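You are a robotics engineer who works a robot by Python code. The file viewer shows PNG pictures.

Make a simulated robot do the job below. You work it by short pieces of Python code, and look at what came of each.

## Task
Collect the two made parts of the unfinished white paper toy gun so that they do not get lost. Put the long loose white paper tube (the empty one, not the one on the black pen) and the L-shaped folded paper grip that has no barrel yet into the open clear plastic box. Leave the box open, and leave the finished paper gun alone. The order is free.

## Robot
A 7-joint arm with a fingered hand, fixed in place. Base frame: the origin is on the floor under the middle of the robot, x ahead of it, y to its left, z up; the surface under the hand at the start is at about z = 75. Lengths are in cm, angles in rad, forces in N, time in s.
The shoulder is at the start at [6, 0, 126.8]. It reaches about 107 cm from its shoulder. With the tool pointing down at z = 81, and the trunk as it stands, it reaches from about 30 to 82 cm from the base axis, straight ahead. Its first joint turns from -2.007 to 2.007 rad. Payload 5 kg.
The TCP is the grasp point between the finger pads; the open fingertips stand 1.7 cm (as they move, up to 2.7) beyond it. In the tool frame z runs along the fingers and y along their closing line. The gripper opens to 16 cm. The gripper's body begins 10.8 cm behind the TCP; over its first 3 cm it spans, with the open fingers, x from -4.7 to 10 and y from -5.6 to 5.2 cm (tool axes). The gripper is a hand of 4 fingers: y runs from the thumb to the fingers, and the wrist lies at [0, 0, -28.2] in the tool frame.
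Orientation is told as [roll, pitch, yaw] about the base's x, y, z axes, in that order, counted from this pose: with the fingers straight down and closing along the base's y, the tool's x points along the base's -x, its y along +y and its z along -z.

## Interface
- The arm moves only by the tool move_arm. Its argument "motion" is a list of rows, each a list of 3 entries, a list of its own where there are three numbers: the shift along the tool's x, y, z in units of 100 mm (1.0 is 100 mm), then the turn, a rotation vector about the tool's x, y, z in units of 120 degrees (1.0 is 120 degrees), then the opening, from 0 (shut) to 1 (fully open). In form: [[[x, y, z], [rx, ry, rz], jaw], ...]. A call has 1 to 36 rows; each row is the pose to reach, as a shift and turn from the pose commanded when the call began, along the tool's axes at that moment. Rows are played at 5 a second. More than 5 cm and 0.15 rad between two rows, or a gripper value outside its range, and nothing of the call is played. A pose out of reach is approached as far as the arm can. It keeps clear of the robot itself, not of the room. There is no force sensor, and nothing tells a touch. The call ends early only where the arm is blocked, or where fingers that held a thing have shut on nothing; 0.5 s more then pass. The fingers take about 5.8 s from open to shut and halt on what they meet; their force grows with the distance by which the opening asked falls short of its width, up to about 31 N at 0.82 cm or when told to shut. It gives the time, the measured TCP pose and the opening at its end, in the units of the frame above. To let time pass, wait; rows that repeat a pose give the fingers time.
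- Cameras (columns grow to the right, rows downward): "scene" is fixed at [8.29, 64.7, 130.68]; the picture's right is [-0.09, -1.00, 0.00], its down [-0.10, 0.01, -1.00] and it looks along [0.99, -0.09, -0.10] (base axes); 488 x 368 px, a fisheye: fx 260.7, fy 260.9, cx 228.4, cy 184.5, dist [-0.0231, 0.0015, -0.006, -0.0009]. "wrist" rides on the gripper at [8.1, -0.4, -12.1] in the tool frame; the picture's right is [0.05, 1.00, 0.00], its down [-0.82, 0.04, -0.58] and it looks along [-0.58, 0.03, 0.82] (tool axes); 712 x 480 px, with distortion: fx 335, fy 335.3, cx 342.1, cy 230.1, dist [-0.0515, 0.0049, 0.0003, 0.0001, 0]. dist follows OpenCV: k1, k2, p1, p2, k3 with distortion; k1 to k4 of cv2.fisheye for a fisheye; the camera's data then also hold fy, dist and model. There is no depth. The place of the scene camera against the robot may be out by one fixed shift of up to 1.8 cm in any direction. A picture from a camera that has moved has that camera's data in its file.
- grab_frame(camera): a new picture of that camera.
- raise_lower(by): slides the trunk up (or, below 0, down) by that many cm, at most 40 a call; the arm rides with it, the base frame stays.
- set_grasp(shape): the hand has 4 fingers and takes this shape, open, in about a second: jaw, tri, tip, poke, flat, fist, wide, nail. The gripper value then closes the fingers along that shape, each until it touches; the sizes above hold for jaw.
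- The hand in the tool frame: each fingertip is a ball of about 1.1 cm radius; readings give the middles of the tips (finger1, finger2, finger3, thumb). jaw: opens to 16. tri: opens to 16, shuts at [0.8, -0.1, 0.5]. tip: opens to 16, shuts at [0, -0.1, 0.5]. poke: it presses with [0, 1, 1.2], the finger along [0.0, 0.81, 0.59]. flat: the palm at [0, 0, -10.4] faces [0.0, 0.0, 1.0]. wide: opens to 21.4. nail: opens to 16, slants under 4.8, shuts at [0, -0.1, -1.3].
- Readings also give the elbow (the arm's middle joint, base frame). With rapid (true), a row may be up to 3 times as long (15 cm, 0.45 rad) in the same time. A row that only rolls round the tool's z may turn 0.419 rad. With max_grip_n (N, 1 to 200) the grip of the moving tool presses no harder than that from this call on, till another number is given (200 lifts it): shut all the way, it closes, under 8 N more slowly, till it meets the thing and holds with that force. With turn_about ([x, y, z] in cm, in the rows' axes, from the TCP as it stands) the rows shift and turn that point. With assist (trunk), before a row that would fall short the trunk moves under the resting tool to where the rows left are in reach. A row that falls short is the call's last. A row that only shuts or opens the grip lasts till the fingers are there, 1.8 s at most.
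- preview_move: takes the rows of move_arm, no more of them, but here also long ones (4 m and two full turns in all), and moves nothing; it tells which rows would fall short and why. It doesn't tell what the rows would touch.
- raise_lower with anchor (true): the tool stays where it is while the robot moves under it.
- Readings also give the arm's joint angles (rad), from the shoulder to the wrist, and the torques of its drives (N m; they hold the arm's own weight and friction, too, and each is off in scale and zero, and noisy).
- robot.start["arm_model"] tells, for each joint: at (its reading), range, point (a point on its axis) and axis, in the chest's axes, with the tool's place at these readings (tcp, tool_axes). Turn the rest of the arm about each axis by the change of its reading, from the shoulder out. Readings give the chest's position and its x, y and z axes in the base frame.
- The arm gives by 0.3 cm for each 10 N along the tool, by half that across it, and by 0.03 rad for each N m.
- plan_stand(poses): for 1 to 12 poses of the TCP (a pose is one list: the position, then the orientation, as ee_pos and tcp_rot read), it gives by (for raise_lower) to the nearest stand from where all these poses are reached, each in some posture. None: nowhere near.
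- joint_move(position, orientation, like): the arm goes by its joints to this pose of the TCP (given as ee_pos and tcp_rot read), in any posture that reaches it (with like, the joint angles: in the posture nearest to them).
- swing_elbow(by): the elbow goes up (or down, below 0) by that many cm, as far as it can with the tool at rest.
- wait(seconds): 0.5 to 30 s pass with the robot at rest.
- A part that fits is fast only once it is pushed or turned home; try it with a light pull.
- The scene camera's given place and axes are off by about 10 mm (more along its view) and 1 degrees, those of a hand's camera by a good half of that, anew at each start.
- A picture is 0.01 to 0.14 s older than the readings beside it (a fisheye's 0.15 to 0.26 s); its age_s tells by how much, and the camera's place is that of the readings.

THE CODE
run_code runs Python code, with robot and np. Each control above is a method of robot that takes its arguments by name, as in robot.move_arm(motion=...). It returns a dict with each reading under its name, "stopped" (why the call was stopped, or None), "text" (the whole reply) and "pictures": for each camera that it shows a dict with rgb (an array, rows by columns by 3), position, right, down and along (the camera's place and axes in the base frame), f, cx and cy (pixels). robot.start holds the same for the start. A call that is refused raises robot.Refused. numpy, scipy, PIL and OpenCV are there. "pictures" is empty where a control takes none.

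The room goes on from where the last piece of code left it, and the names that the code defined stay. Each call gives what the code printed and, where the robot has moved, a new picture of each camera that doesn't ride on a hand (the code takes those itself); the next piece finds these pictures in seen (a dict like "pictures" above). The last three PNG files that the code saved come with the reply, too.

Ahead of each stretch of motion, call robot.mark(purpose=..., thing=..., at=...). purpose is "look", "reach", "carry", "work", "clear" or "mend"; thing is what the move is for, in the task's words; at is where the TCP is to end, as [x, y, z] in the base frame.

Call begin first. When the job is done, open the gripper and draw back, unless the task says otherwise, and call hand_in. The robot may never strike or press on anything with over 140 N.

Request:
begin()

```text
The code runs in /workdir/runs/start0.
time_s: 0.0
ee_pos: [37.78, 47.18, 111.37]
tcp_rot: [0.0, 0.002, -0.002]
opening: 15.99
shape: jaw
fingertips: [[2.98, 8.92, 0.62], [-0.05, 9.01, 0.73], [-3.08, 8.95, 0.76], [0.06, -9.17, 0.42]]
joint angles: [-0.901, 0.513, 0.099, 1.665, -0.367, 1.133, -0.855]
joint torques: [1.24, -24.39, -1.09, -9.44, 0.01, -0.28, -0.24]
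elbow: [19.71, 17.82, 158.53]
trunk travel left (down, up): [-87.7, 11.3]
chest position: [0.05, 0.1, 126.68]
chest axes: [[1.0, 0.0, 0.0], [0.0, 1.0, -0.0002], [0.0, 0.0002, 1.0]]
at 0 s; pictures: scene
```

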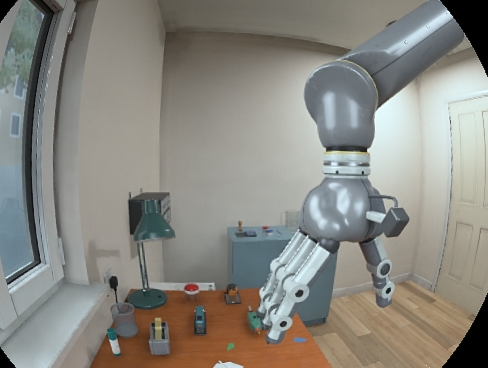

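```python
from PIL import Image
import cv2
print(robot.start.keys())
print(robot.start['arm_model'])
w=robot.grab_frame(camera='wrist'); s=robot.grab_frame(camera='scene')
print(w['text'])
W0=w['pictures']['wrist']; S0=s['pictures']['scene']
print({k:v for k,v in W0.items() if k!='rgb'})
print({k:v for k,v in S0.items() if k!='rgb'})
Image.fromarray(W0['rgb']).resize((1424,960),Image.LANCZOS).save('w0.png')
Image.fromarray(S0['rgb']).resize((1464,1104),Image.LANCZOS).save('s0.png')
```

```text
dict_keys(['stopped', 'text', 'time_s', 'ee_pos', 'tcp_rot', 'opening', 'shape', 'fingertips', 'joint angles', 'joint torques', 'elbow', 'trunk travel left (down, up)', 'chest position', 'chest axes', 'pictures', 'arm_model'])
{'at': [-0.90129, 0.51243, 0.09966, 1.66504, -0.36687, 1.13289, -0.85591], 'range': [[-1.95477, 1.95477], [-0.31416, 2.70526], [-2.56563, 2.56563], [0.03491, 2.56563], [-2.86234, 2.86234], [-2.86234, 2.86234], [-3.00197, 3.00197]], 'point': [[6.0, -0.03, -9.99], [6.0, -0.03, 0.01], [9.53, 4.43, 10.12], [19.58, 17.77, 31.8], [26.36, 28.39, 27.91], [37.84, 47.17, 12.75], [37.84, 47.18, 5.75]], 'axis': [[0.0, 0.0002, -1.0], [-0.7842, 0.6206, 0.0001], [0.3042, 0.3842, 0.8717], [-0.8341, 0.5495, 0.0489], [0.4295, 0.7025, -0.5674], [-0.5669, 0.655, -0.4996], [0.0001, 0.0009, -1.0]], 'slides': [False, False, False, False, False, False, False], 'tcp': [37.84, 47.2, -15.43], 'tool_axes': [[-1.0, 0.0011, -0.0001], [0.0011, 1.0, 0.0009], [0.0001, 0.0009, -1.0]]}
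taken
{'position': array([ 29.8,  46.8, 123.4]), 'right': array([-5.000e-02,  9.987e-01, -6.000e-04]), 'down': array([0.8154, 0.0412, 0.5774]), 'along': array([ 0.5766,  0.0283, -0.8165]), 'f': 335.0, 'cx': 342.1, 'cy': 230.1, 'fy': 335.3, 'dist': array([-0.0515,  0.0049,  0.0003,  0.0001,  0.    ]), 'model': 'radial', 'age_s': 0.041}
{'position': array([  8.29,  64.7 , 130.68]), 'right': array([-0.0909, -0.9959,  0.    ]), 'down': array([-0.0956,  0.0087, -0.9954]), 'along': array([ 0.9913, -0.0905, -0.096 ]), 'f': 260.7, 'cx': 228.4, 'cy': 184.5, 'fy': 260.9, 'dist': array([-0.0231,  0.0015, -0.006 , -0.0009]), 'model': 'fisheye', 'age_s': 0.203}
at 0 s; pictures: w0.png, s0.png
```

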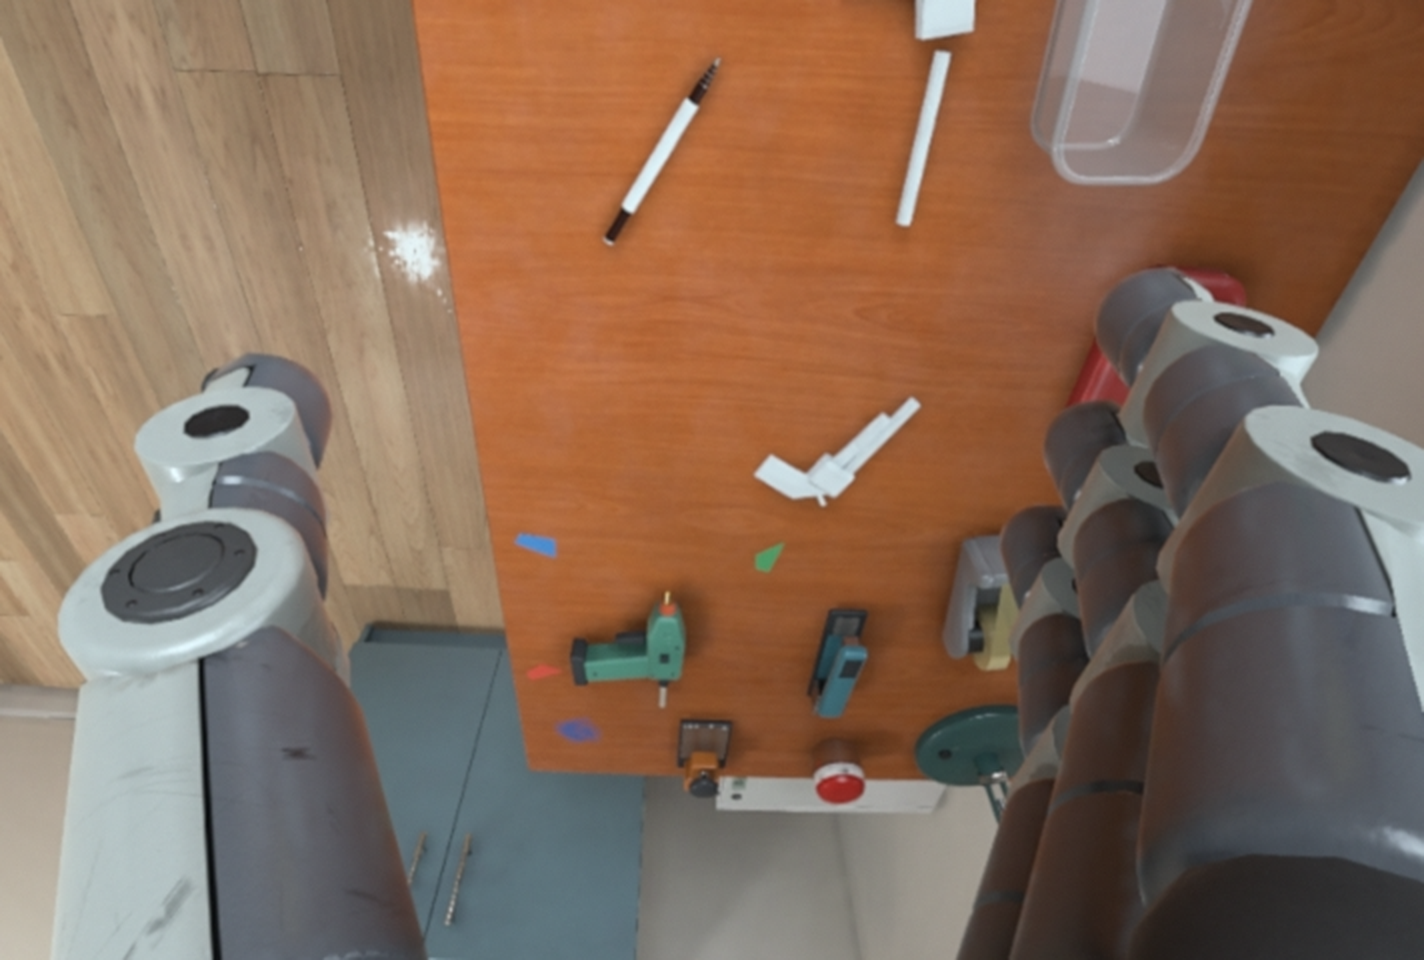

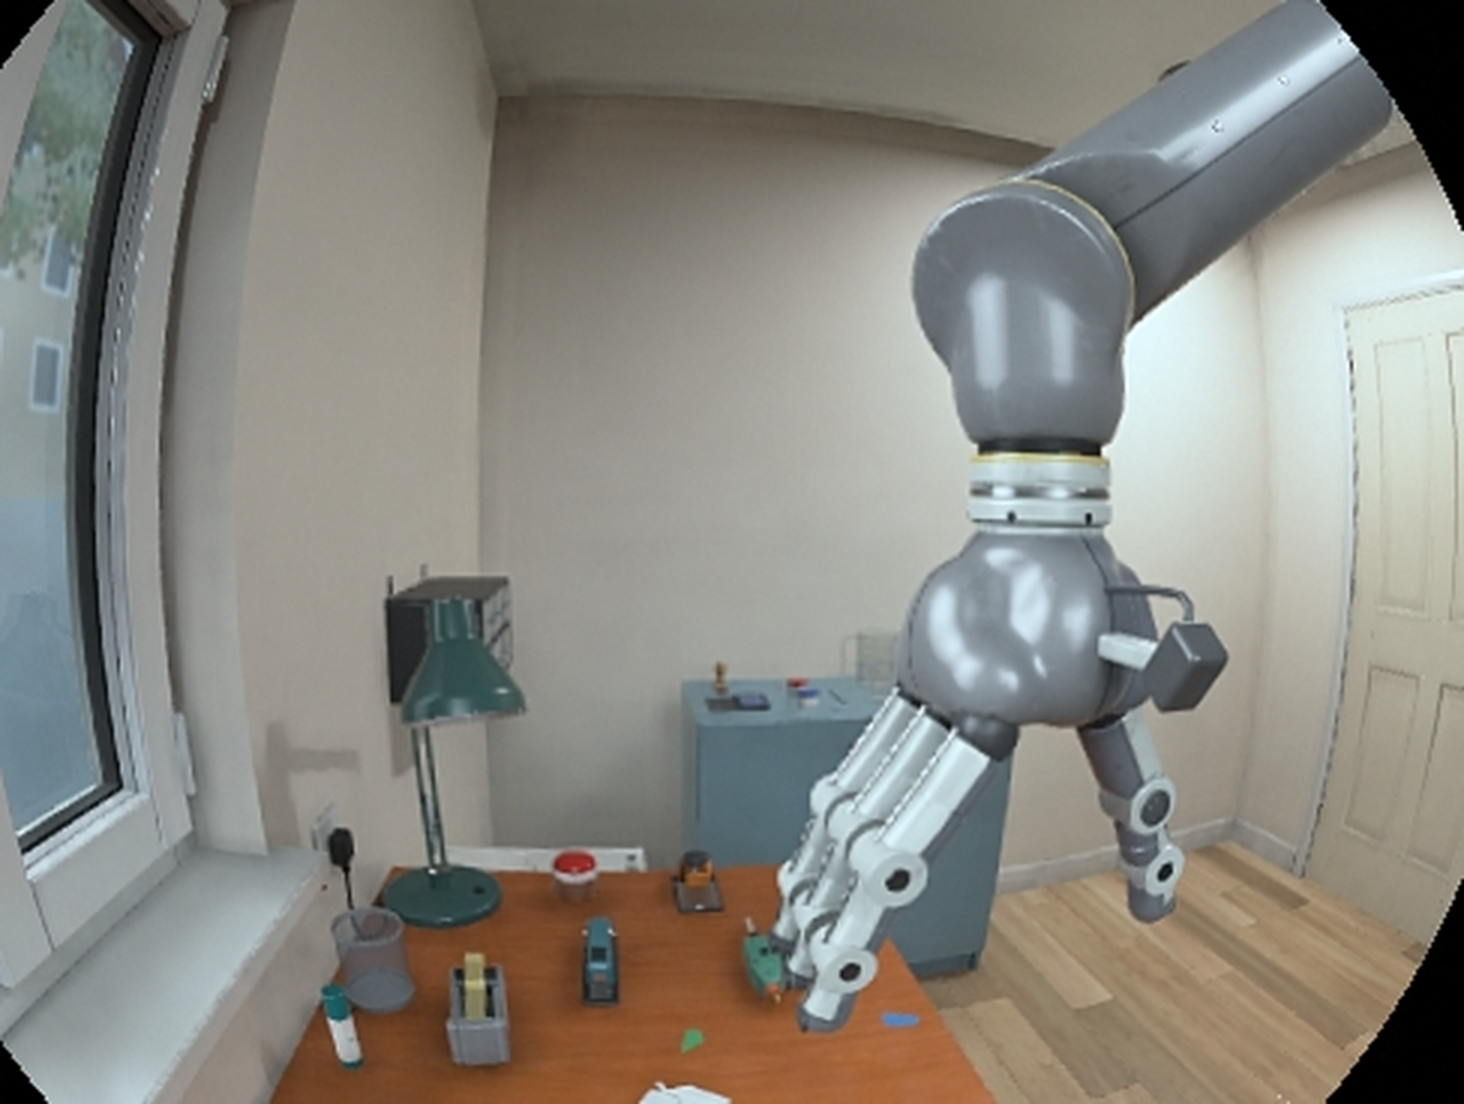

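```python
from scipy.spatial.transform import Rotation as Rot
def ray(P,u,v):
    K=np.array([[P['f'],0,P['cx']],[0,P['fy'],P['cy']],[0,0,1.]])
    pts=np.array([[[u,v]]],float)
    if P['model']=='fisheye': n=cv2.fisheye.undistortPoints(pts,K,np.array(P['dist'],float))[0,0]
    else: n=cv2.undistortPoints(pts,K,np.array(P['dist'],float))[0,0]
    d=n[0]*np.array(P['right'])+n[1]*np.array(P['down'])+np.array(P['along'])
    return np.array(P['position'],float),d/np.linalg.norm(d)
def onz(P,u,v,z=75.):
    o,d=ray(P,u,v); return o+d*(z-o[2])/d[2]
def proj(P,X):
    X=np.atleast_2d(np.array(X,float))-P['position']
    c=np.stack([X@P['right'],X@P['down'],X@P['along']],1)
    K=np.array([[P['f'],0,P['cx']],[0,P['fy'],P['cy']],[0,0,1.]])
    if P['model']=='fisheye': p=cv2.fisheye.projectPoints(c[:,None,:],np.zeros(3),np.zeros(3),K,np.array(P['dist'],float))[0]
    else: p=cv2.projectPoints(c,np.zeros(3),np.zeros(3),K,np.array(P['dist'],float))[0]
    return p[:,0,:]
def tri(obs):
    A=np.zeros((3,3));b=np.zeros(3);rs=[]
    for P,u,v in obs:
        o,d=ray(P,u,v);M=np.eye(3)-np.outer(d,d);A+=M;b+=M@o;rs.append((o,M))
    X=np.linalg.solve(A,b)
    return X,[float(np.linalg.norm(M@(X-o))) for o,M in rs]
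np.set_printoptions(precision=2,suppress=True)
def h(u,v,s=2): return ((u+.5)/s-.5,(v+.5)/s-.5)
for n,(u,v) in dict(tubeA=(943,52),tubeB=(903,224),grip1=(918,38),grip2=(973,30),penA=(717,60),penB=(608,243),gunA=(915,403),gunB=(760,468),box1=(1060,175),box2=(1170,178),boxb=(1110,140),edge1=(414,0),edge2=(528,768),edgeR=(1420,170),green=(768,558),blue=(537,545)).items():
    print(n,onz(W0,*h(u,v)))
print(tri([(W0,*h(768,558)),(S0,*h(692,1040,3))]))
print(tri([(W0,*h(537,545)),(S0,*h(899,1020,3))]))
Image.fromarray(W0['rgb'][0:160,400:680]).resize((1400,800),Image.LANCZOS).save('c.png')
```

```text
tubeA [31.68 63.15 75.  ]
tubeB [42.51 63.02 75.  ]
grip1 [31.03 61.39 75.  ]
grip2 [30.35 64.73 75.  ]
penA [33.01 48.96 75.  ]
penB [45.01 41.97 75.  ]
gunA [57.09 67.47 75.  ]
gunB [64.44 55.23 75.  ]
box1 [38.45 73.25 75.  ]
box2 [38.04 81.22 75.  ]
boxb [35.97 75.92 75.  ]
edge1 [30.51 30.29 75.  ]
edge2 [115.18  30.08  75.  ]
edgeR [35.9 99.7 75. ]
green [75.31 57.28 75.  ]
blue [74.75 34.6  75.  ]
(array([79.51, 58.01, 69.01]), [1.1187772139994767, 1.1187772139994614])
(array([82.38, 31.84, 65.54]), [0.9871507749860612, 0.9871507749860982])
at 0 s; pictures: c.png
```

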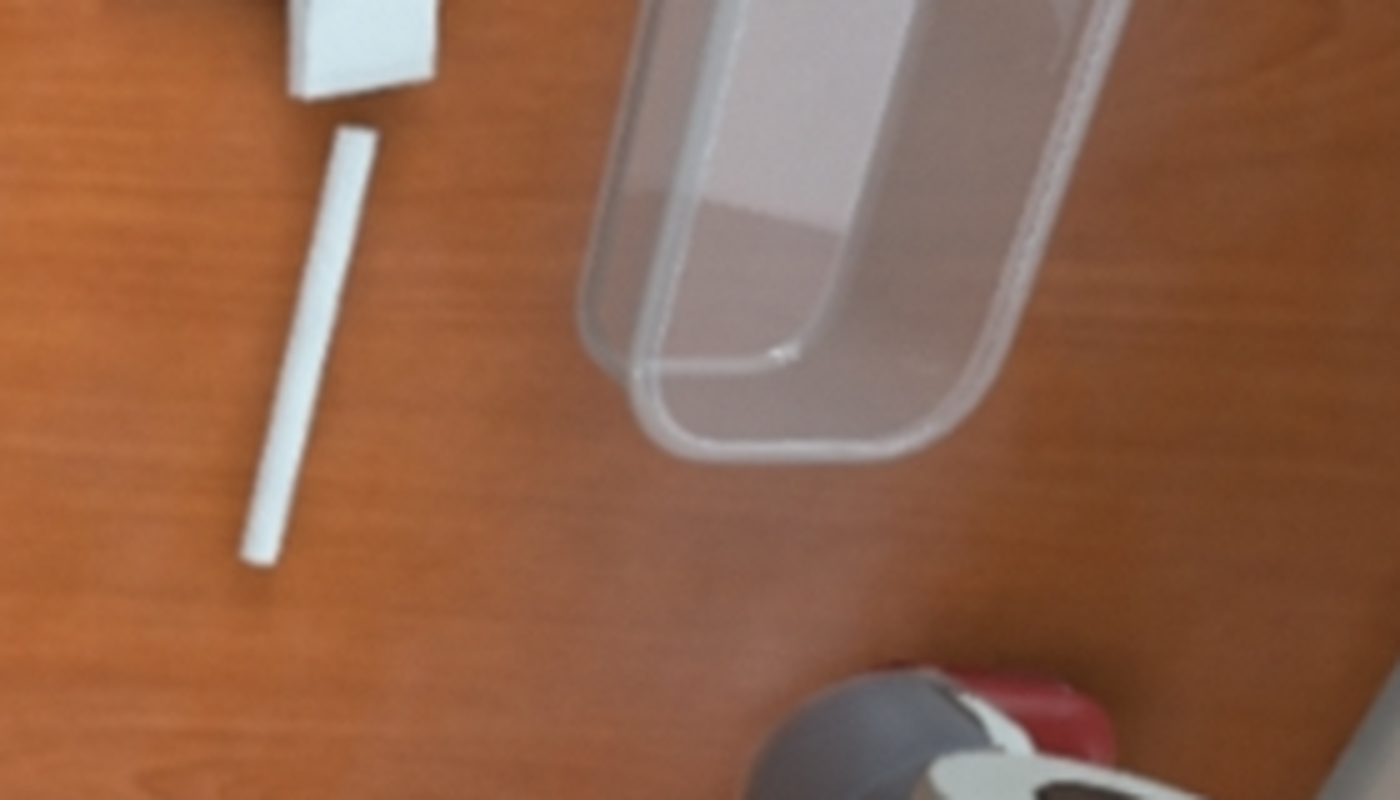

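```python
from scipy.spatial.transform import Slerp
R0=np.diag([-1.,1,-1])
def RM(rpy): return Rot.from_euler('xyz',rpy).as_matrix()@R0
cur=dict(p=np.array(robot.start['ee_pos'],float),R=RM(robot.start['tcp_rot']),j=1.0)
def show(r):
    for k in ['stopped','time_s','ee_pos','tcp_rot','opening','fingertips','joint angles','joint torques','elbow','chest position']:
        print(k,r.get(k))
def torows(poses):
    rows=[]
    for p,R,j in poses:
        d=cur['R'].T@(np.array(p)-cur['p'])/10
        rv=Rot.from_matrix(cur['R'].T@R).as_rotvec()/np.radians(120)
        rows.append([d.tolist(),rv.tolist(),float(np.clip(j,0,1))])
    return rows
def seg(a,b,step=3.,astep=0.1,n=None,ease=True):
    pa,Ra,ja=a;pb,Rb,jb=b
    pa=np.array(pa,float);pb=np.array(pb,float)
    rv=Rot.from_matrix(Ra.T@Rb).as_rotvec()
    if n is None: n=int(max(1,np.ceil(np.linalg.norm(pb-pa)/step),np.ceil(np.linalg.norm(rv)/astep)))
    out=[]
    for i in range(1,n+1):
        t=i/n
        if ease: t=0.4*t+0.6*(3*t*t-2*t**3)
        out.append((pa+(pb-pa)*t,Ra@Rot.from_rotvec(rv*t).as_matrix(),ja+(jb-ja)*t))
    return out
def here(): return (cur['p'].copy(),cur['R'].copy(),cur['j'])
def play(poses,**kw):
    global last
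    r=robot.move_arm(motion=torows(poses),**kw)
    cur['p'],cur['R'],cur['j']=np.array(poses[-1][0],float),poses[-1][1],poses[-1][2]
    last=r; show(r)
    if r['stopped']: print(r['text'])
    return r
def snap(name,scale=2):
    P=robot.grab_frame(camera='wrist')['pictures']['wrist']
    Image.fromarray(P['rgb']).resize((712*scale,480*scale),Image.LANCZOS).save(name+'.png')
    return P
tgt=(np.array([27,61,101.]),RM([0,0.26,0]),0.5)
print(tgt[1])
print(robot.preview_move(motion=torows(seg(here(),tgt)))['text'])
robot.mark(purpose='look',thing='paper grip, paper tube and clear box',at=[27,61,101])
r=robot.set_grasp(shape='nail'); show(r)
play(seg(here(),tgt,step=2.0))
W1=snap('w1')
```

```text
[[-0.97  0.   -0.26]
 [ 0.    1.    0.  ]
 [ 0.26  0.   -0.97]]
every row is in reach
fingertips at the last pose, as now bent (base frame): [[24.0, 70.0, 101.0], [26.9, 70.0, 100.3], [29.8, 70.0, 99.5], [27.0, 51.8, 100.6]]
stopped None
time_s 0.9
ee_pos [37.78, 47.18, 111.37]
tcp_rot [0.0, 0.002, -0.002]
opening 15.99
fingertips [[2.93, 12.42, -1.42], [-0.05, 9.01, 0.73], [-3.01, 12.39, -1.41], [-0.02, -9.26, 0.46]]
joint angles [-0.901, 0.511, 0.099, 1.665, -0.367, 1.133, -0.855]
joint torques [1.27, -23.97, -0.35, -9.43, -0.06, -0.33, -0.19]
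elbow [19.71, 17.82, 158.53]
chest position [0.06, 0.1, 126.68]
stopped None
time_s 3.6
ee_pos [26.95, 60.99, 100.89]
tcp_rot [0.0, 0.259, 0.001]
opening 8.5
fingertips [[3.03, 12.44, -1.48], [-0.02, 5.25, 0.56], [-2.94, 12.39, -1.44], [0.05, -5.67, 0.4]]
joint angles [-1.007, 0.913, 0.216, 1.285, -0.274, 1.251, -0.806]
joint torques [0.32, -29.35, 0.73, -8.67, 0.33, 0.05, -0.16]
elbow [22.71, 28.13, 147.2]
chest position [0.06, 0.1, 126.68]
at 4 s; pictures: scene, w1.png
```

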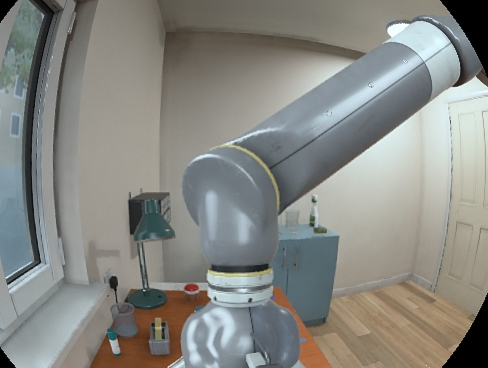

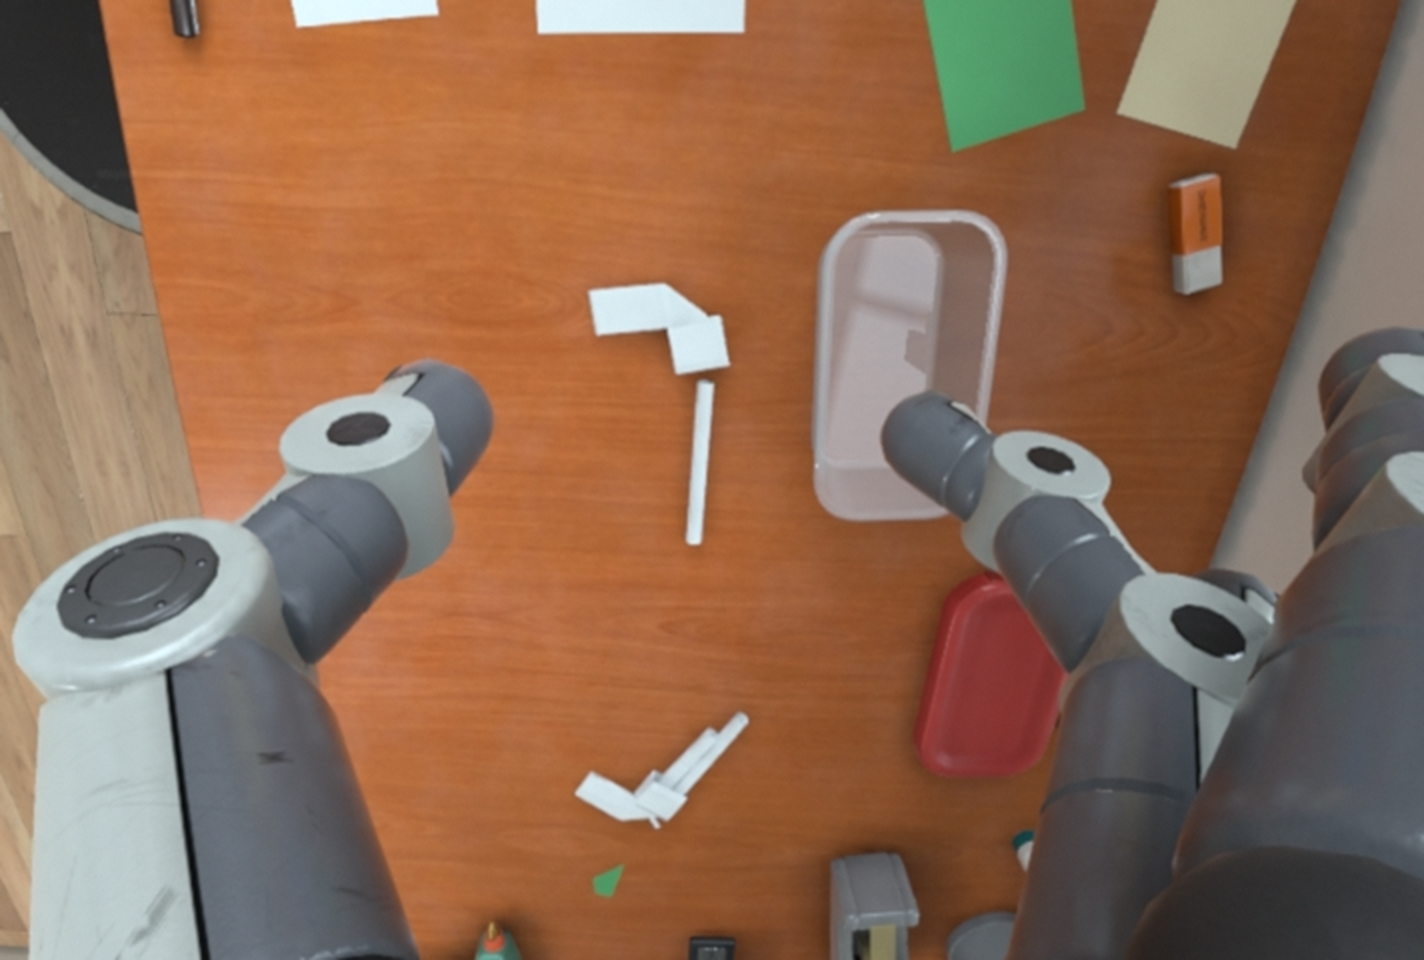

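```python
def crop(P,x0,y0,x1,y1,s,name,pts=None):
    im=Image.fromarray(P['rgb'][y0:y1,x0:x1]).resize(((x1-x0)*s,(y1-y0)*s),Image.BICUBIC)
    a=np.array(im)
    if pts is not None:
        for u,v in pts: cv2.drawMarker(a,(int((u-x0+.5)*s),int((v-y0+.5)*s)),(0,0,255),cv2.MARKER_CROSS,12,1)
    for x in range((x0+9)//10*10,x1,10):
        X=int((x-x0+.5)*s); cv2.line(a,(X,0),(X,8),(0,0,0),1); cv2.putText(a,str(x),(X-12,22),0,0.4,(0,0,0),1)
    for y in range((y0+9)//10*10,y1,10):
        Y=int((y-y0+.5)*s); cv2.line(a,(0,Y),(8,Y),(0,0,0),1); cv2.putText(a,str(y),(10,Y+4),0,0.4,(0,0,0),1)
    Image.fromarray(a).save(name+'.png')
crop(W1,280,125,390,285,8,'c1')
crop(W1,390,90,520,275,7,'c2')
for n,a,b in [('tubeA',(943,52),(706,381)),('tubeB',(903,224),(693,544)),('grip1',(920,39),(677,374)),('grip2',(973,31),(729,365)),('green',(768,558),(607,882)),('gunA',(915,403),(743,717)),('gunB',(755,474),(576,794))]:
    print(n,tri([(W0,*h(*a)),(W1,*h(*b))]))
print({k:v for k,v in W1.items() if k!='rgb'})
```

```text
tubeA (array([31.66, 62.85, 75.93]), [0.012165241186145303, 0.012165241186152071])
tubeB (array([42.19, 62.6 , 76.38]), [0.05611253257046389, 0.05611253257045195])
grip1 (array([31.09, 61.07, 76.66]), [0.07262951122595686, 0.07262951122597996])
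grip2 (array([30.4 , 64.04, 76.95]), [0.024545988515461904, 0.02454598851547664])
green (array([74.95, 57.2 , 75.37]), [0.006044022690197702, 0.006044022690178901])
gunA (array([56.62, 67.11, 75.78]), [0.033037157719917054, 0.03303715771990165])
gunB (array([64.66, 54.77, 75.69]), [0.04192536250966342, 0.04192536250964753])
{'position': array([ 22.28,  60.58, 114.67]), 'right': array([-0.05,  1.  ,  0.01]), 'down': array([0.94, 0.04, 0.35]), 'along': array([ 0.35,  0.03, -0.94]), 'f': 335.0, 'cx': 342.1, 'cy': 230.1, 'fy': 335.3, 'dist': array([-0.05,  0.  ,  0.  ,  0.  ,  0.  ]), 'model': 'radial', 'age_s': 0.034}
at 4 s; pictures: c1.png, c2.png
```

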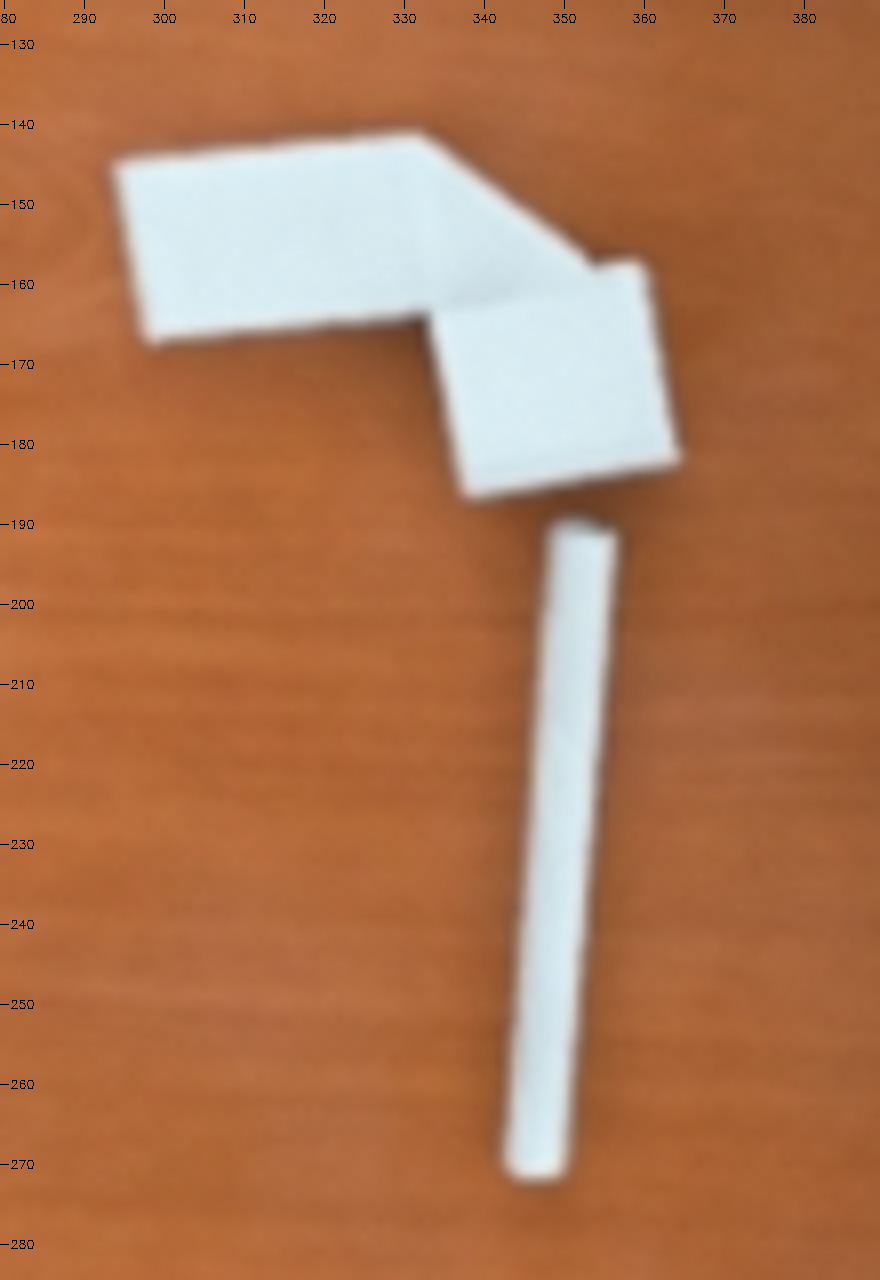

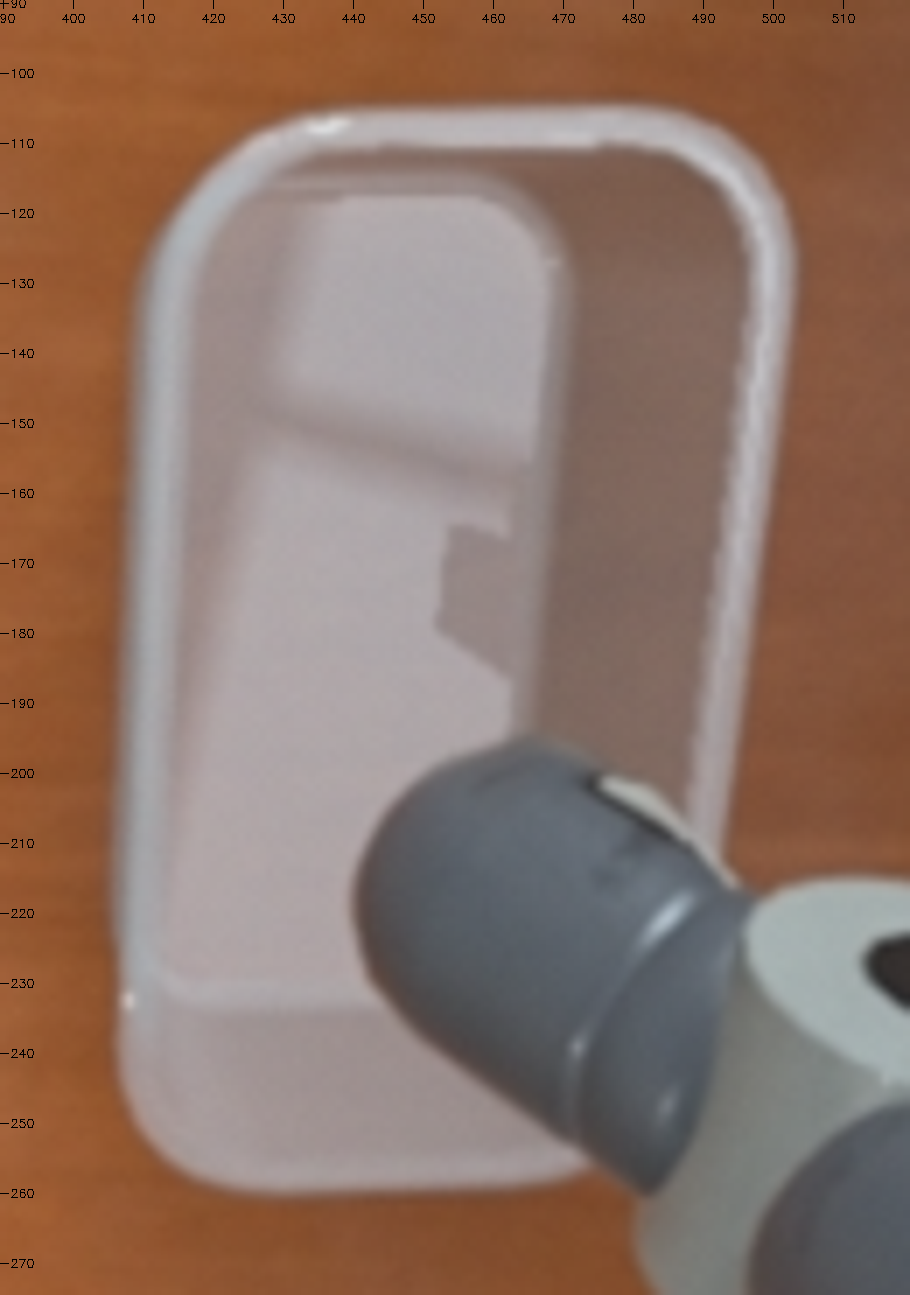

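```python
def ortho(P,z,x0,x1,y0,y1,res=30):
    xs=np.arange(x0,x1,1/res);ys=np.arange(y0,y1,1/res)
    Y,X=np.meshgrid(ys,xs)
    p=proj(P,np.stack([X.ravel(),Y.ravel(),np.full(X.size,z)],1)).reshape(*X.shape,2).astype(np.float32)
    a=cv2.remap(P['rgb'],p[...,0],p[...,1],cv2.INTER_CUBIC).copy()
    for x in range(int(np.ceil(x0)),int(x1)+1):
        for y in range(int(np.ceil(y0)),int(y1)+1):
            cv2.circle(a,(int((y-y0)*res),int((x-x0)*res)),1,(0,0,255),-1)
        cv2.putText(a,str(x),(0,int((x-x0)*res)+4),0,0.35,(0,0,0),1)
    for y in range(int(np.ceil(y0)),int(y1)+1): cv2.putText(a,str(y),(int((y-y0)*res)-7,10),0,0.35,(0,0,0),1)
    return a
crop(W0,505,0,635,105,8,'c0')
for z in [79,80,81,82,83]:
    print(z,'W0 right rim',onz(W0,*h(1240,20),z),onz(W0,*h(1208,120),z),'W1',onz(W1,499,140,z),onz(W1,492,200,z))
    print(z,'W0 left rim',onz(W0,*h(1086,20),z),onz(W0,*h(1062,120),z),'W1',onz(W1,412,140,z),onz(W1,409,210,z))
    print(z,'far rim',onz(W0,*h(1120,181),z),onz(W1,445,257,z),'near',onz(W1,460,107.5,z))
Image.fromarray(np.hstack([ortho(W0,81.5,18,42,64,82),ortho(W1,81.5,18,42,64,82)])).save('o.png')
Image.fromarray(np.hstack([ortho(W0,75.2,18,44,54,80),ortho(W1,75.2,18,44,54,80)])).save('o2.png')
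```

```text
79 W0 right rim [28.49 78.74 79.  ] [33.82 79.3  79.  ] W1 [24.75 77.77 79.  ] [31.28 78.33 79.  ]
79 W0 left rim [29.3  69.63 79.  ] [34.58 70.06 79.  ] W1 [25.28 68.53 79.  ] [32.88 69.1  79.  ]
79 far rim [37.8  75.14 79.  ] [38.46 74.09 79.  ] near [21.79 73.07 79.  ]
80 W0 right rim [28.51 78.02 80.  ] [33.73 78.56 80.  ] W1 [24.68 77.29 80.  ] [31.02 77.83 80.  ]
80 W0 left rim [29.31 69.12 80.  ] [34.47 69.53 80.  ] W1 [25.19 68.3  80.  ] [32.58 68.86 80.  ]
80 far rim [37.62 74.5  80.  ] [38.01 73.71 80.  ] near [21.8  72.72 80.  ]
81 W0 right rim [28.54 77.3  81.  ] [33.64 77.83 81.  ] W1 [24.61 76.81 81.  ] [30.77 77.33 81.  ]
81 W0 left rim [29.33 68.61 81.  ] [34.36 69.01 81.  ] W1 [25.11 68.08 81.  ] [32.29 68.62 81.  ]
81 far rim [37.44 73.86 81.  ] [37.56 73.33 81.  ] near [21.82 72.37 81.  ]
82 W0 right rim [28.57 76.58 82.  ] [33.55 77.1  82.  ] W1 [24.54 76.33 82.  ] [30.52 76.83 82.  ]
82 W0 left rim [29.34 68.09 82.  ] [34.25 68.49 82.  ] W1 [25.03 67.86 82.  ] [31.99 68.38 82.  ]
82 far rim [37.26 73.22 82.  ] [37.1  72.95 82.  ] near [21.83 72.02 82.  ]
83 W0 right rim [28.6  75.86 83.  ] [33.46 76.37 83.  ] W1 [24.47 75.84 83.  ] [30.27 76.34 83.  ]
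83 W0 left rim [29.35 67.58 83.  ] [34.15 67.96 83.  ] W1 [24.94 67.64 83.  ] [31.69 68.14 83.  ]
83 far rim [37.08 72.58 83.  ] [36.65 72.57 83.  ] near [21.84 71.67 83.  ]
at 4 s; pictures: c0.png, o.png, o2.png
```

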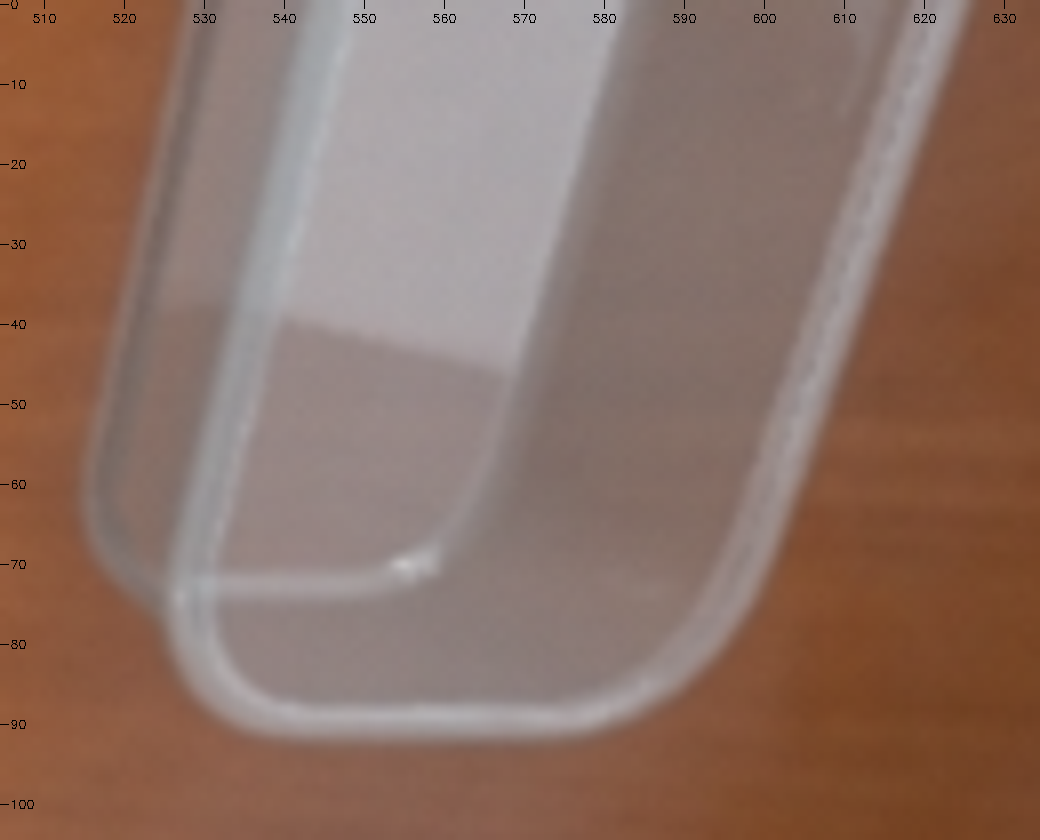

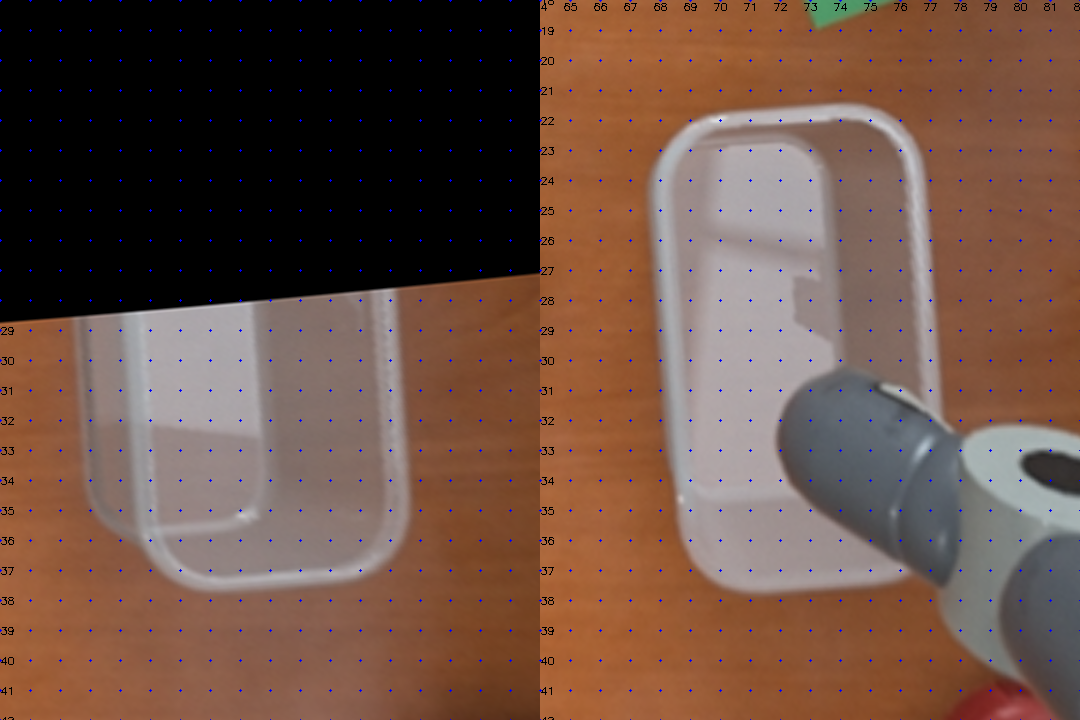

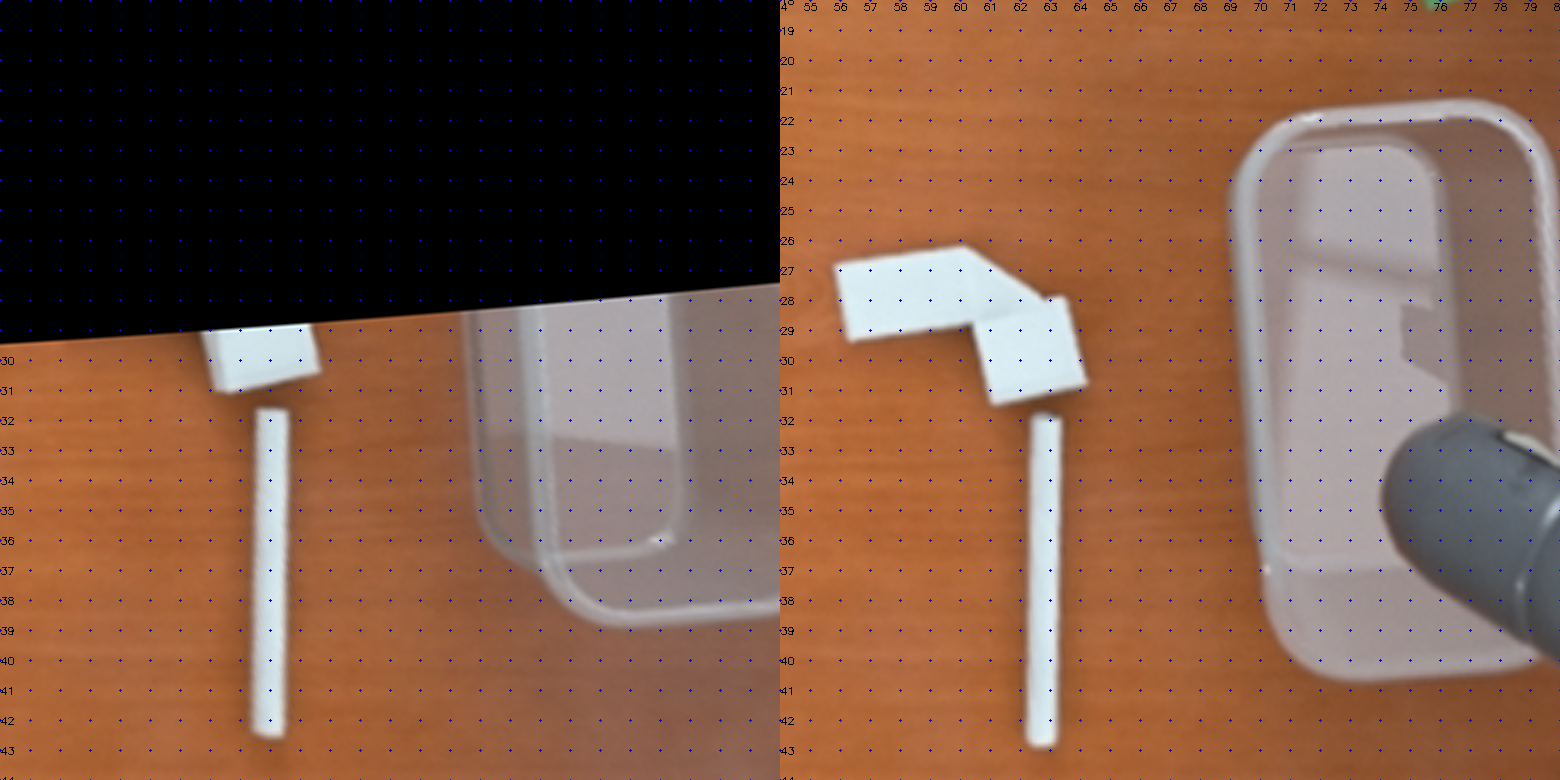

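```python
def toolcam(P,p,R):
    Q=dict(P); Q['position']=R.T@(P['position']-np.array(p))
    for k in ['right','down','along']: Q[k]=R.T@P[k]
    return Q
T1=toolcam(W1,last['ee_pos'],RM(last['tcp_rot']))
print(T1['position'],T1['along'])
def onx(P,u,v,x):
    o,d=ray(P,u,v); return o+d*(x-o[0])/d[0]
for x in [1.0,1.3]:
    print('x',x)
    print('W1 thumb DIP',onx(T1,*h(358,429),x),'PIP',onx(T1,*h(138,585),x))
    print('W1 f2 DIP',onx(T1,*h(1050,460),x),'PIP',onx(T1,*h(1208,631),x))
    print('W0 thumb DIP',onx(T1,*h(216,421),x),'PIP',onx(T1,*h(180,571),x))
    print('W0 f1 DIP',onx(T1,*h(1244,324),x+3),'PIP',onx(T1,*h(1360,457),x+3))
tips=np.array(last['fingertips'])
print(proj(T1,tips))
a=np.array(Image.fromarray(W1['rgb']).resize((1424,960),Image.LANCZOS))
for t in tips[[1,3]]:
    u,v=proj(T1,t)[0]; d=np.linalg.norm(t-T1['position'])
    n=(t-T1['position'])/d; e1=np.cross(n,[1,0,0]);e1/=np.linalg.norm(e1);e2=np.cross(n,e1)
    ps=proj(T1,[t+1.1*(np.cos(q)*e1+np.sin(q)*e2) for q in np.linspace(0,6.28,40)])
    for u,v in ps: cv2.circle(a,(int(2*u+1),int(2*v+1)),1,(0,255,0),-1)
Image.fromarray(a[300:700,200:1300]).save('t.png')
for n,(u,v) in dict(a=(293.5,144.5),b=(332,140.7),c=(353.7,157.5),d=(359.7,156.8),e=(364.8,182.3),f=(337.5,187),g=(333,163.7),i=(297.6,167.5)).items(): print(n,onz(W1,u,v,76.3))
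```

```text
[  8.04  -0.41 -12.12] [-0.58  0.03  0.82]
x 1.0
W1 thumb DIP [ 1.   -6.22 -1.58] PIP [ 1.   -7.73 -5.73]
W1 f2 DIP [ 1.    7.07 -1.67] PIP [ 1.    7.55 -5.92]
W0 thumb DIP [ 1.   -9.01 -1.49] PIP [ 1.   -7.3  -5.42]
W0 f1 DIP [ 4.    9.53 -1.64] PIP [ 4.    8.09 -5.76]
x 1.3
W1 thumb DIP [ 1.3  -5.97 -2.03] PIP [ 1.3  -7.42 -6.  ]
W1 f2 DIP [ 1.3   6.75 -2.11] PIP [ 1.3   7.21 -6.18]
W0 thumb DIP [ 1.3  -8.64 -1.94] PIP [ 1.3  -7.01 -5.71]
W0 f1 DIP [ 4.3   8.79 -2.42] PIP [ 4.3   7.46 -6.23]
[[675.81 188.77]
 [456.78 218.18]
 [598.53 299.07]
 [213.54 208.66]]
a [26.64 55.89 76.3 ]
b [26.03 60.18 76.3 ]
c [27.77 62.71 76.3 ]
d [27.66 63.39 76.3 ]
e [30.57 64.18 76.3 ]
f [31.27 61.03 76.3 ]
g [28.58 60.4  76.3 ]
i [29.2  56.37 76.3 ]
at 4 s; pictures: t.png
```

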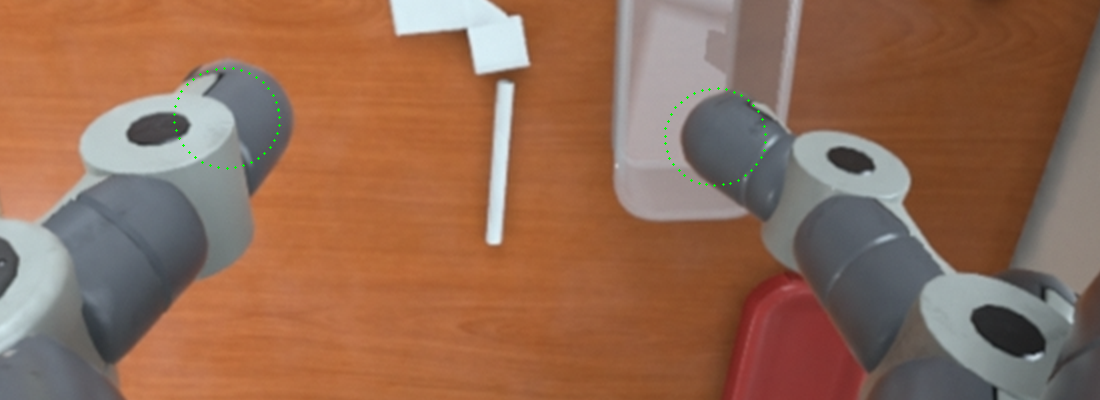

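```python
def RY(yaw,pitch=0,roll=0): return RM([np.radians(roll),np.radians(pitch),np.radians(yaw)])
def ez(t,k=0.5): return (1-k)*t+k*(3*t*t-2*t**3)
n=26;p0=cur['p'].copy();p1=np.array([40.2,62.7,84.])
path=[]
for i in range(1,n+1):
    t=ez(i/n,0.4)
    p=p0+(p1-p0)*np.array([min(1,ez(min(1,t*1.2),1)),t,t**1.3])
    path.append((p,RY(-180.8*t,14.9*(1-t)),max(0.15,0.5-0.35*i/16)))
chk=path+[(np.array([40.2,62.7,75.]),RY(-180.8),0.15),(np.array([40.2,62.7,86.]),RY(-180.8),0.15),(np.array([35,70,88.]),RY(-176,20),0.15),(np.array([32,72.7,81.]),RY(-176,33),0.15)]
print(RY(-176,33))
print(robot.preview_move(motion=torows(chk))['text'])
```

```text
[[ 0.84  0.07  0.54]
 [ 0.06 -1.    0.04]
 [ 0.54  0.   -0.84]]
would fall short: row 26, 27, 28, 29 (row 26: joint 7 at its end (1 is at the shoulder); short by 0.1 cm and 0.716 rad; another posture of the arm reaches the last pose; with assist the robot looks for a place from which the rows are in reach)
fingertips at the last pose, as now bent (base frame): [[34.7, 60.5, 83.9], [32.8, 67.6, 80.5], [29.6, 60.2, 80.6], [31.9, 78.4, 80.6]]
at 4 s; pictures: scene
```

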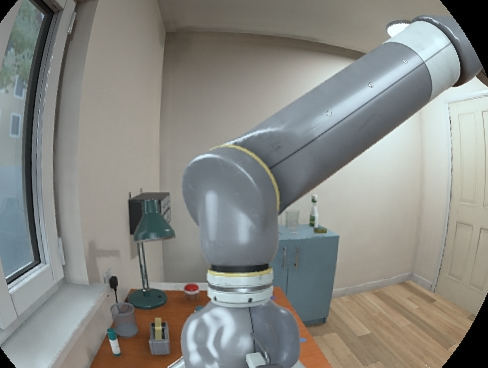

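```python
def torows(poses):
    rows=[];prev=np.zeros(3)
    for p,R,j in poses:
        d=cur['R'].T@(np.array(p)-cur['p'])/10
        rv=Rot.from_matrix(cur['R'].T@R).as_rotvec()
        a=np.linalg.norm(rv)
        if a>1e-6:
            alt=rv/a*(a-2*np.pi)
            if np.linalg.norm(alt-prev)<np.linalg.norm(rv-prev): rv=alt
        prev=rv
        rows.append([d.tolist(),(rv/np.radians(120)).tolist(),float(np.clip(j,0,1))])
    return rows
path=[]
for i in range(1,n+1):
    t=ez(i/n,0.4)
    p=p0+(p1-p0)*np.array([min(1,ez(min(1,t*1.2),1)),t,t**1.3])
    path.append((p,RY(-179*t,14.9*(1-t)),max(0.15,0.5-0.35*i/16)))
print(max(Rot.from_matrix(a[1].T@b[1]).magnitude() for a,b in zip(path,path[1:])))
chk=path+[(np.array([40.2,62.7,75.]),RY(-180.8),0.15),(np.array([40.2,62.7,86.]),RY(-180.8),0.15),(np.array([35,70,88.]),RY(-176,20),0.15),(np.array([32,72.7,81.]),RY(-176,33),0.15)]
print(robot.preview_move(motion=torows(chk))['text'])
```

```text
0.1445461779557555
every row is in reach
fingertips at the last pose, as now bent (base frame): [[34.7, 60.5, 83.9], [32.8, 67.6, 80.5], [29.6, 60.2, 80.6], [31.9, 78.4, 80.6]]
at 4 s; pictures: scene
```

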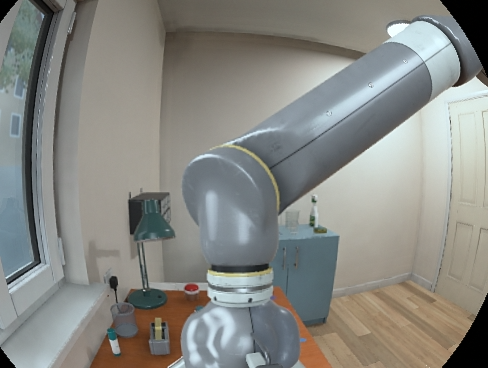

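```python
poses={'W0':(np.array(robot.start['ee_pos']),RM(robot.start['tcp_rot'])),'W1':(np.array(last['ee_pos']),RM(last['tcp_rot']))}
robot.mark(purpose='reach',thing='long loose white paper tube',at=[40.2,62.7,75.3])
play(path)
W2=snap('w2'); poses['W2']=(np.array(last['ee_pos']),RM(last['tcp_rot'])); tips2=np.array(last['fingertips'])
```

```text
stopped None
time_s 9.3
ee_pos [40.31, 62.74, 83.97]
tcp_rot [0.003, 0.001, -3.126]
opening 2.39
fingertips [[2.98, 12.15, -1.18], [0.01, 2.17, -1.12], [-3.0, 12.33, -1.4], [0.0, -2.48, -1.39]]
joint angles [-1.344, 1.379, -0.613, 0.946, 0.412, 1.173, 1.993]
joint torques [1.29, -33.3, -6.45, -5.31, -0.16, -0.35, -0.1]
elbow [16.87, 37.26, 131.04]
chest position [0.05, 0.11, 126.69]
at 9 s; pictures: scene, w2.png
```

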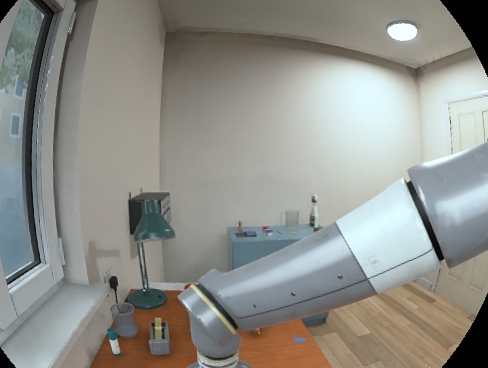

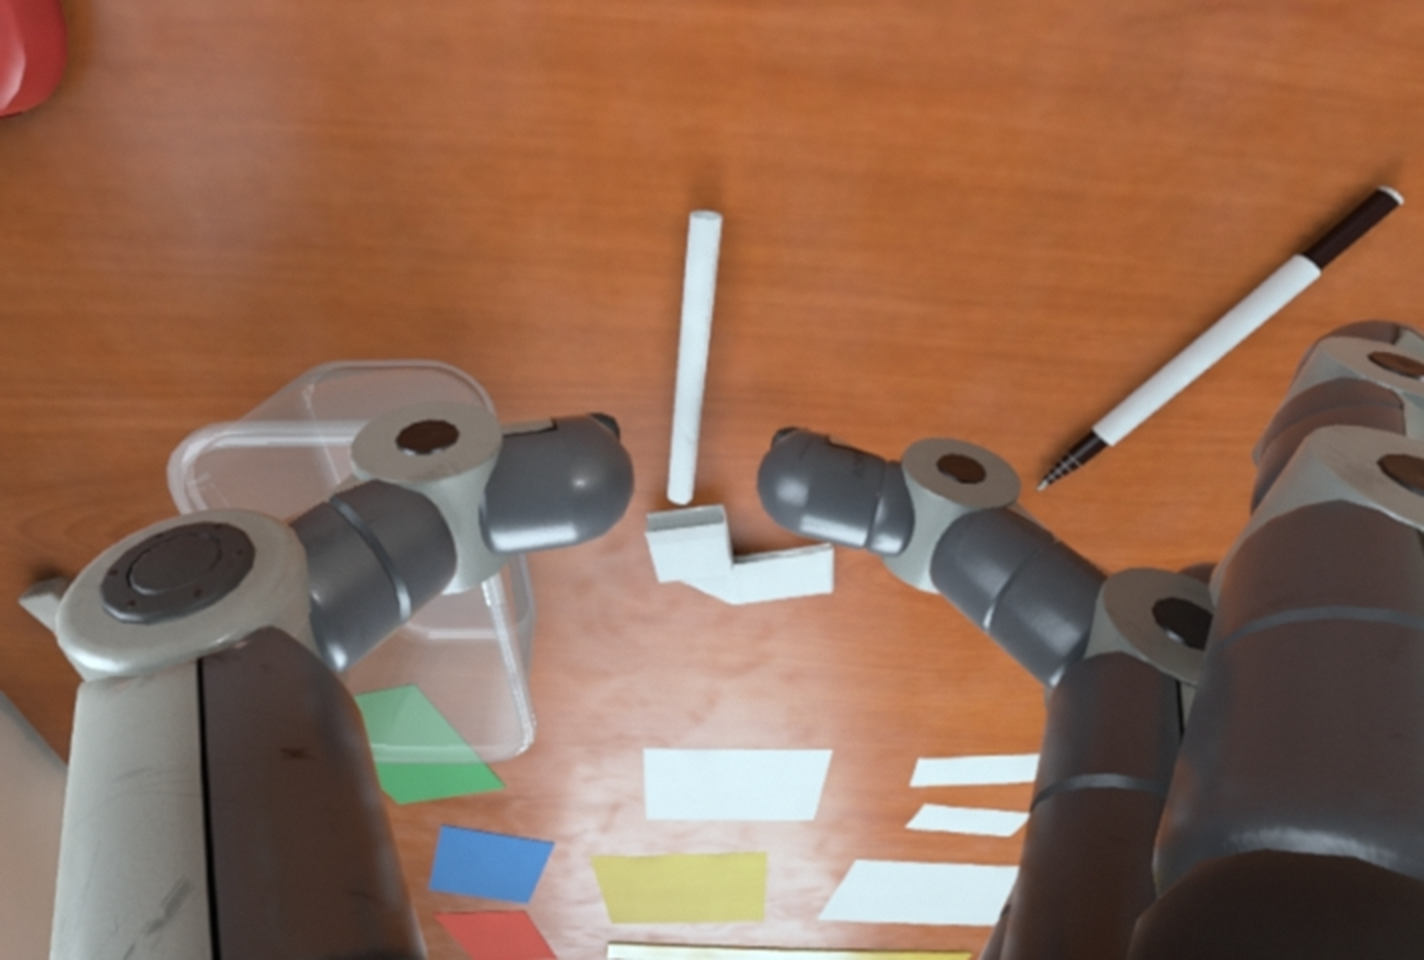

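```python
crop(W2,310,235,430,315,11,'c1')
crop(W2,230,90,470,290,5,'c2')
Image.fromarray(np.hstack([ortho(W1,75.1,8,50,38,84,17),ortho(W2,75.1,8,50,38,84,17)])).save('o2.png')
```

```text
at 9 s; pictures: c1.png, c2.png, o2.png
```

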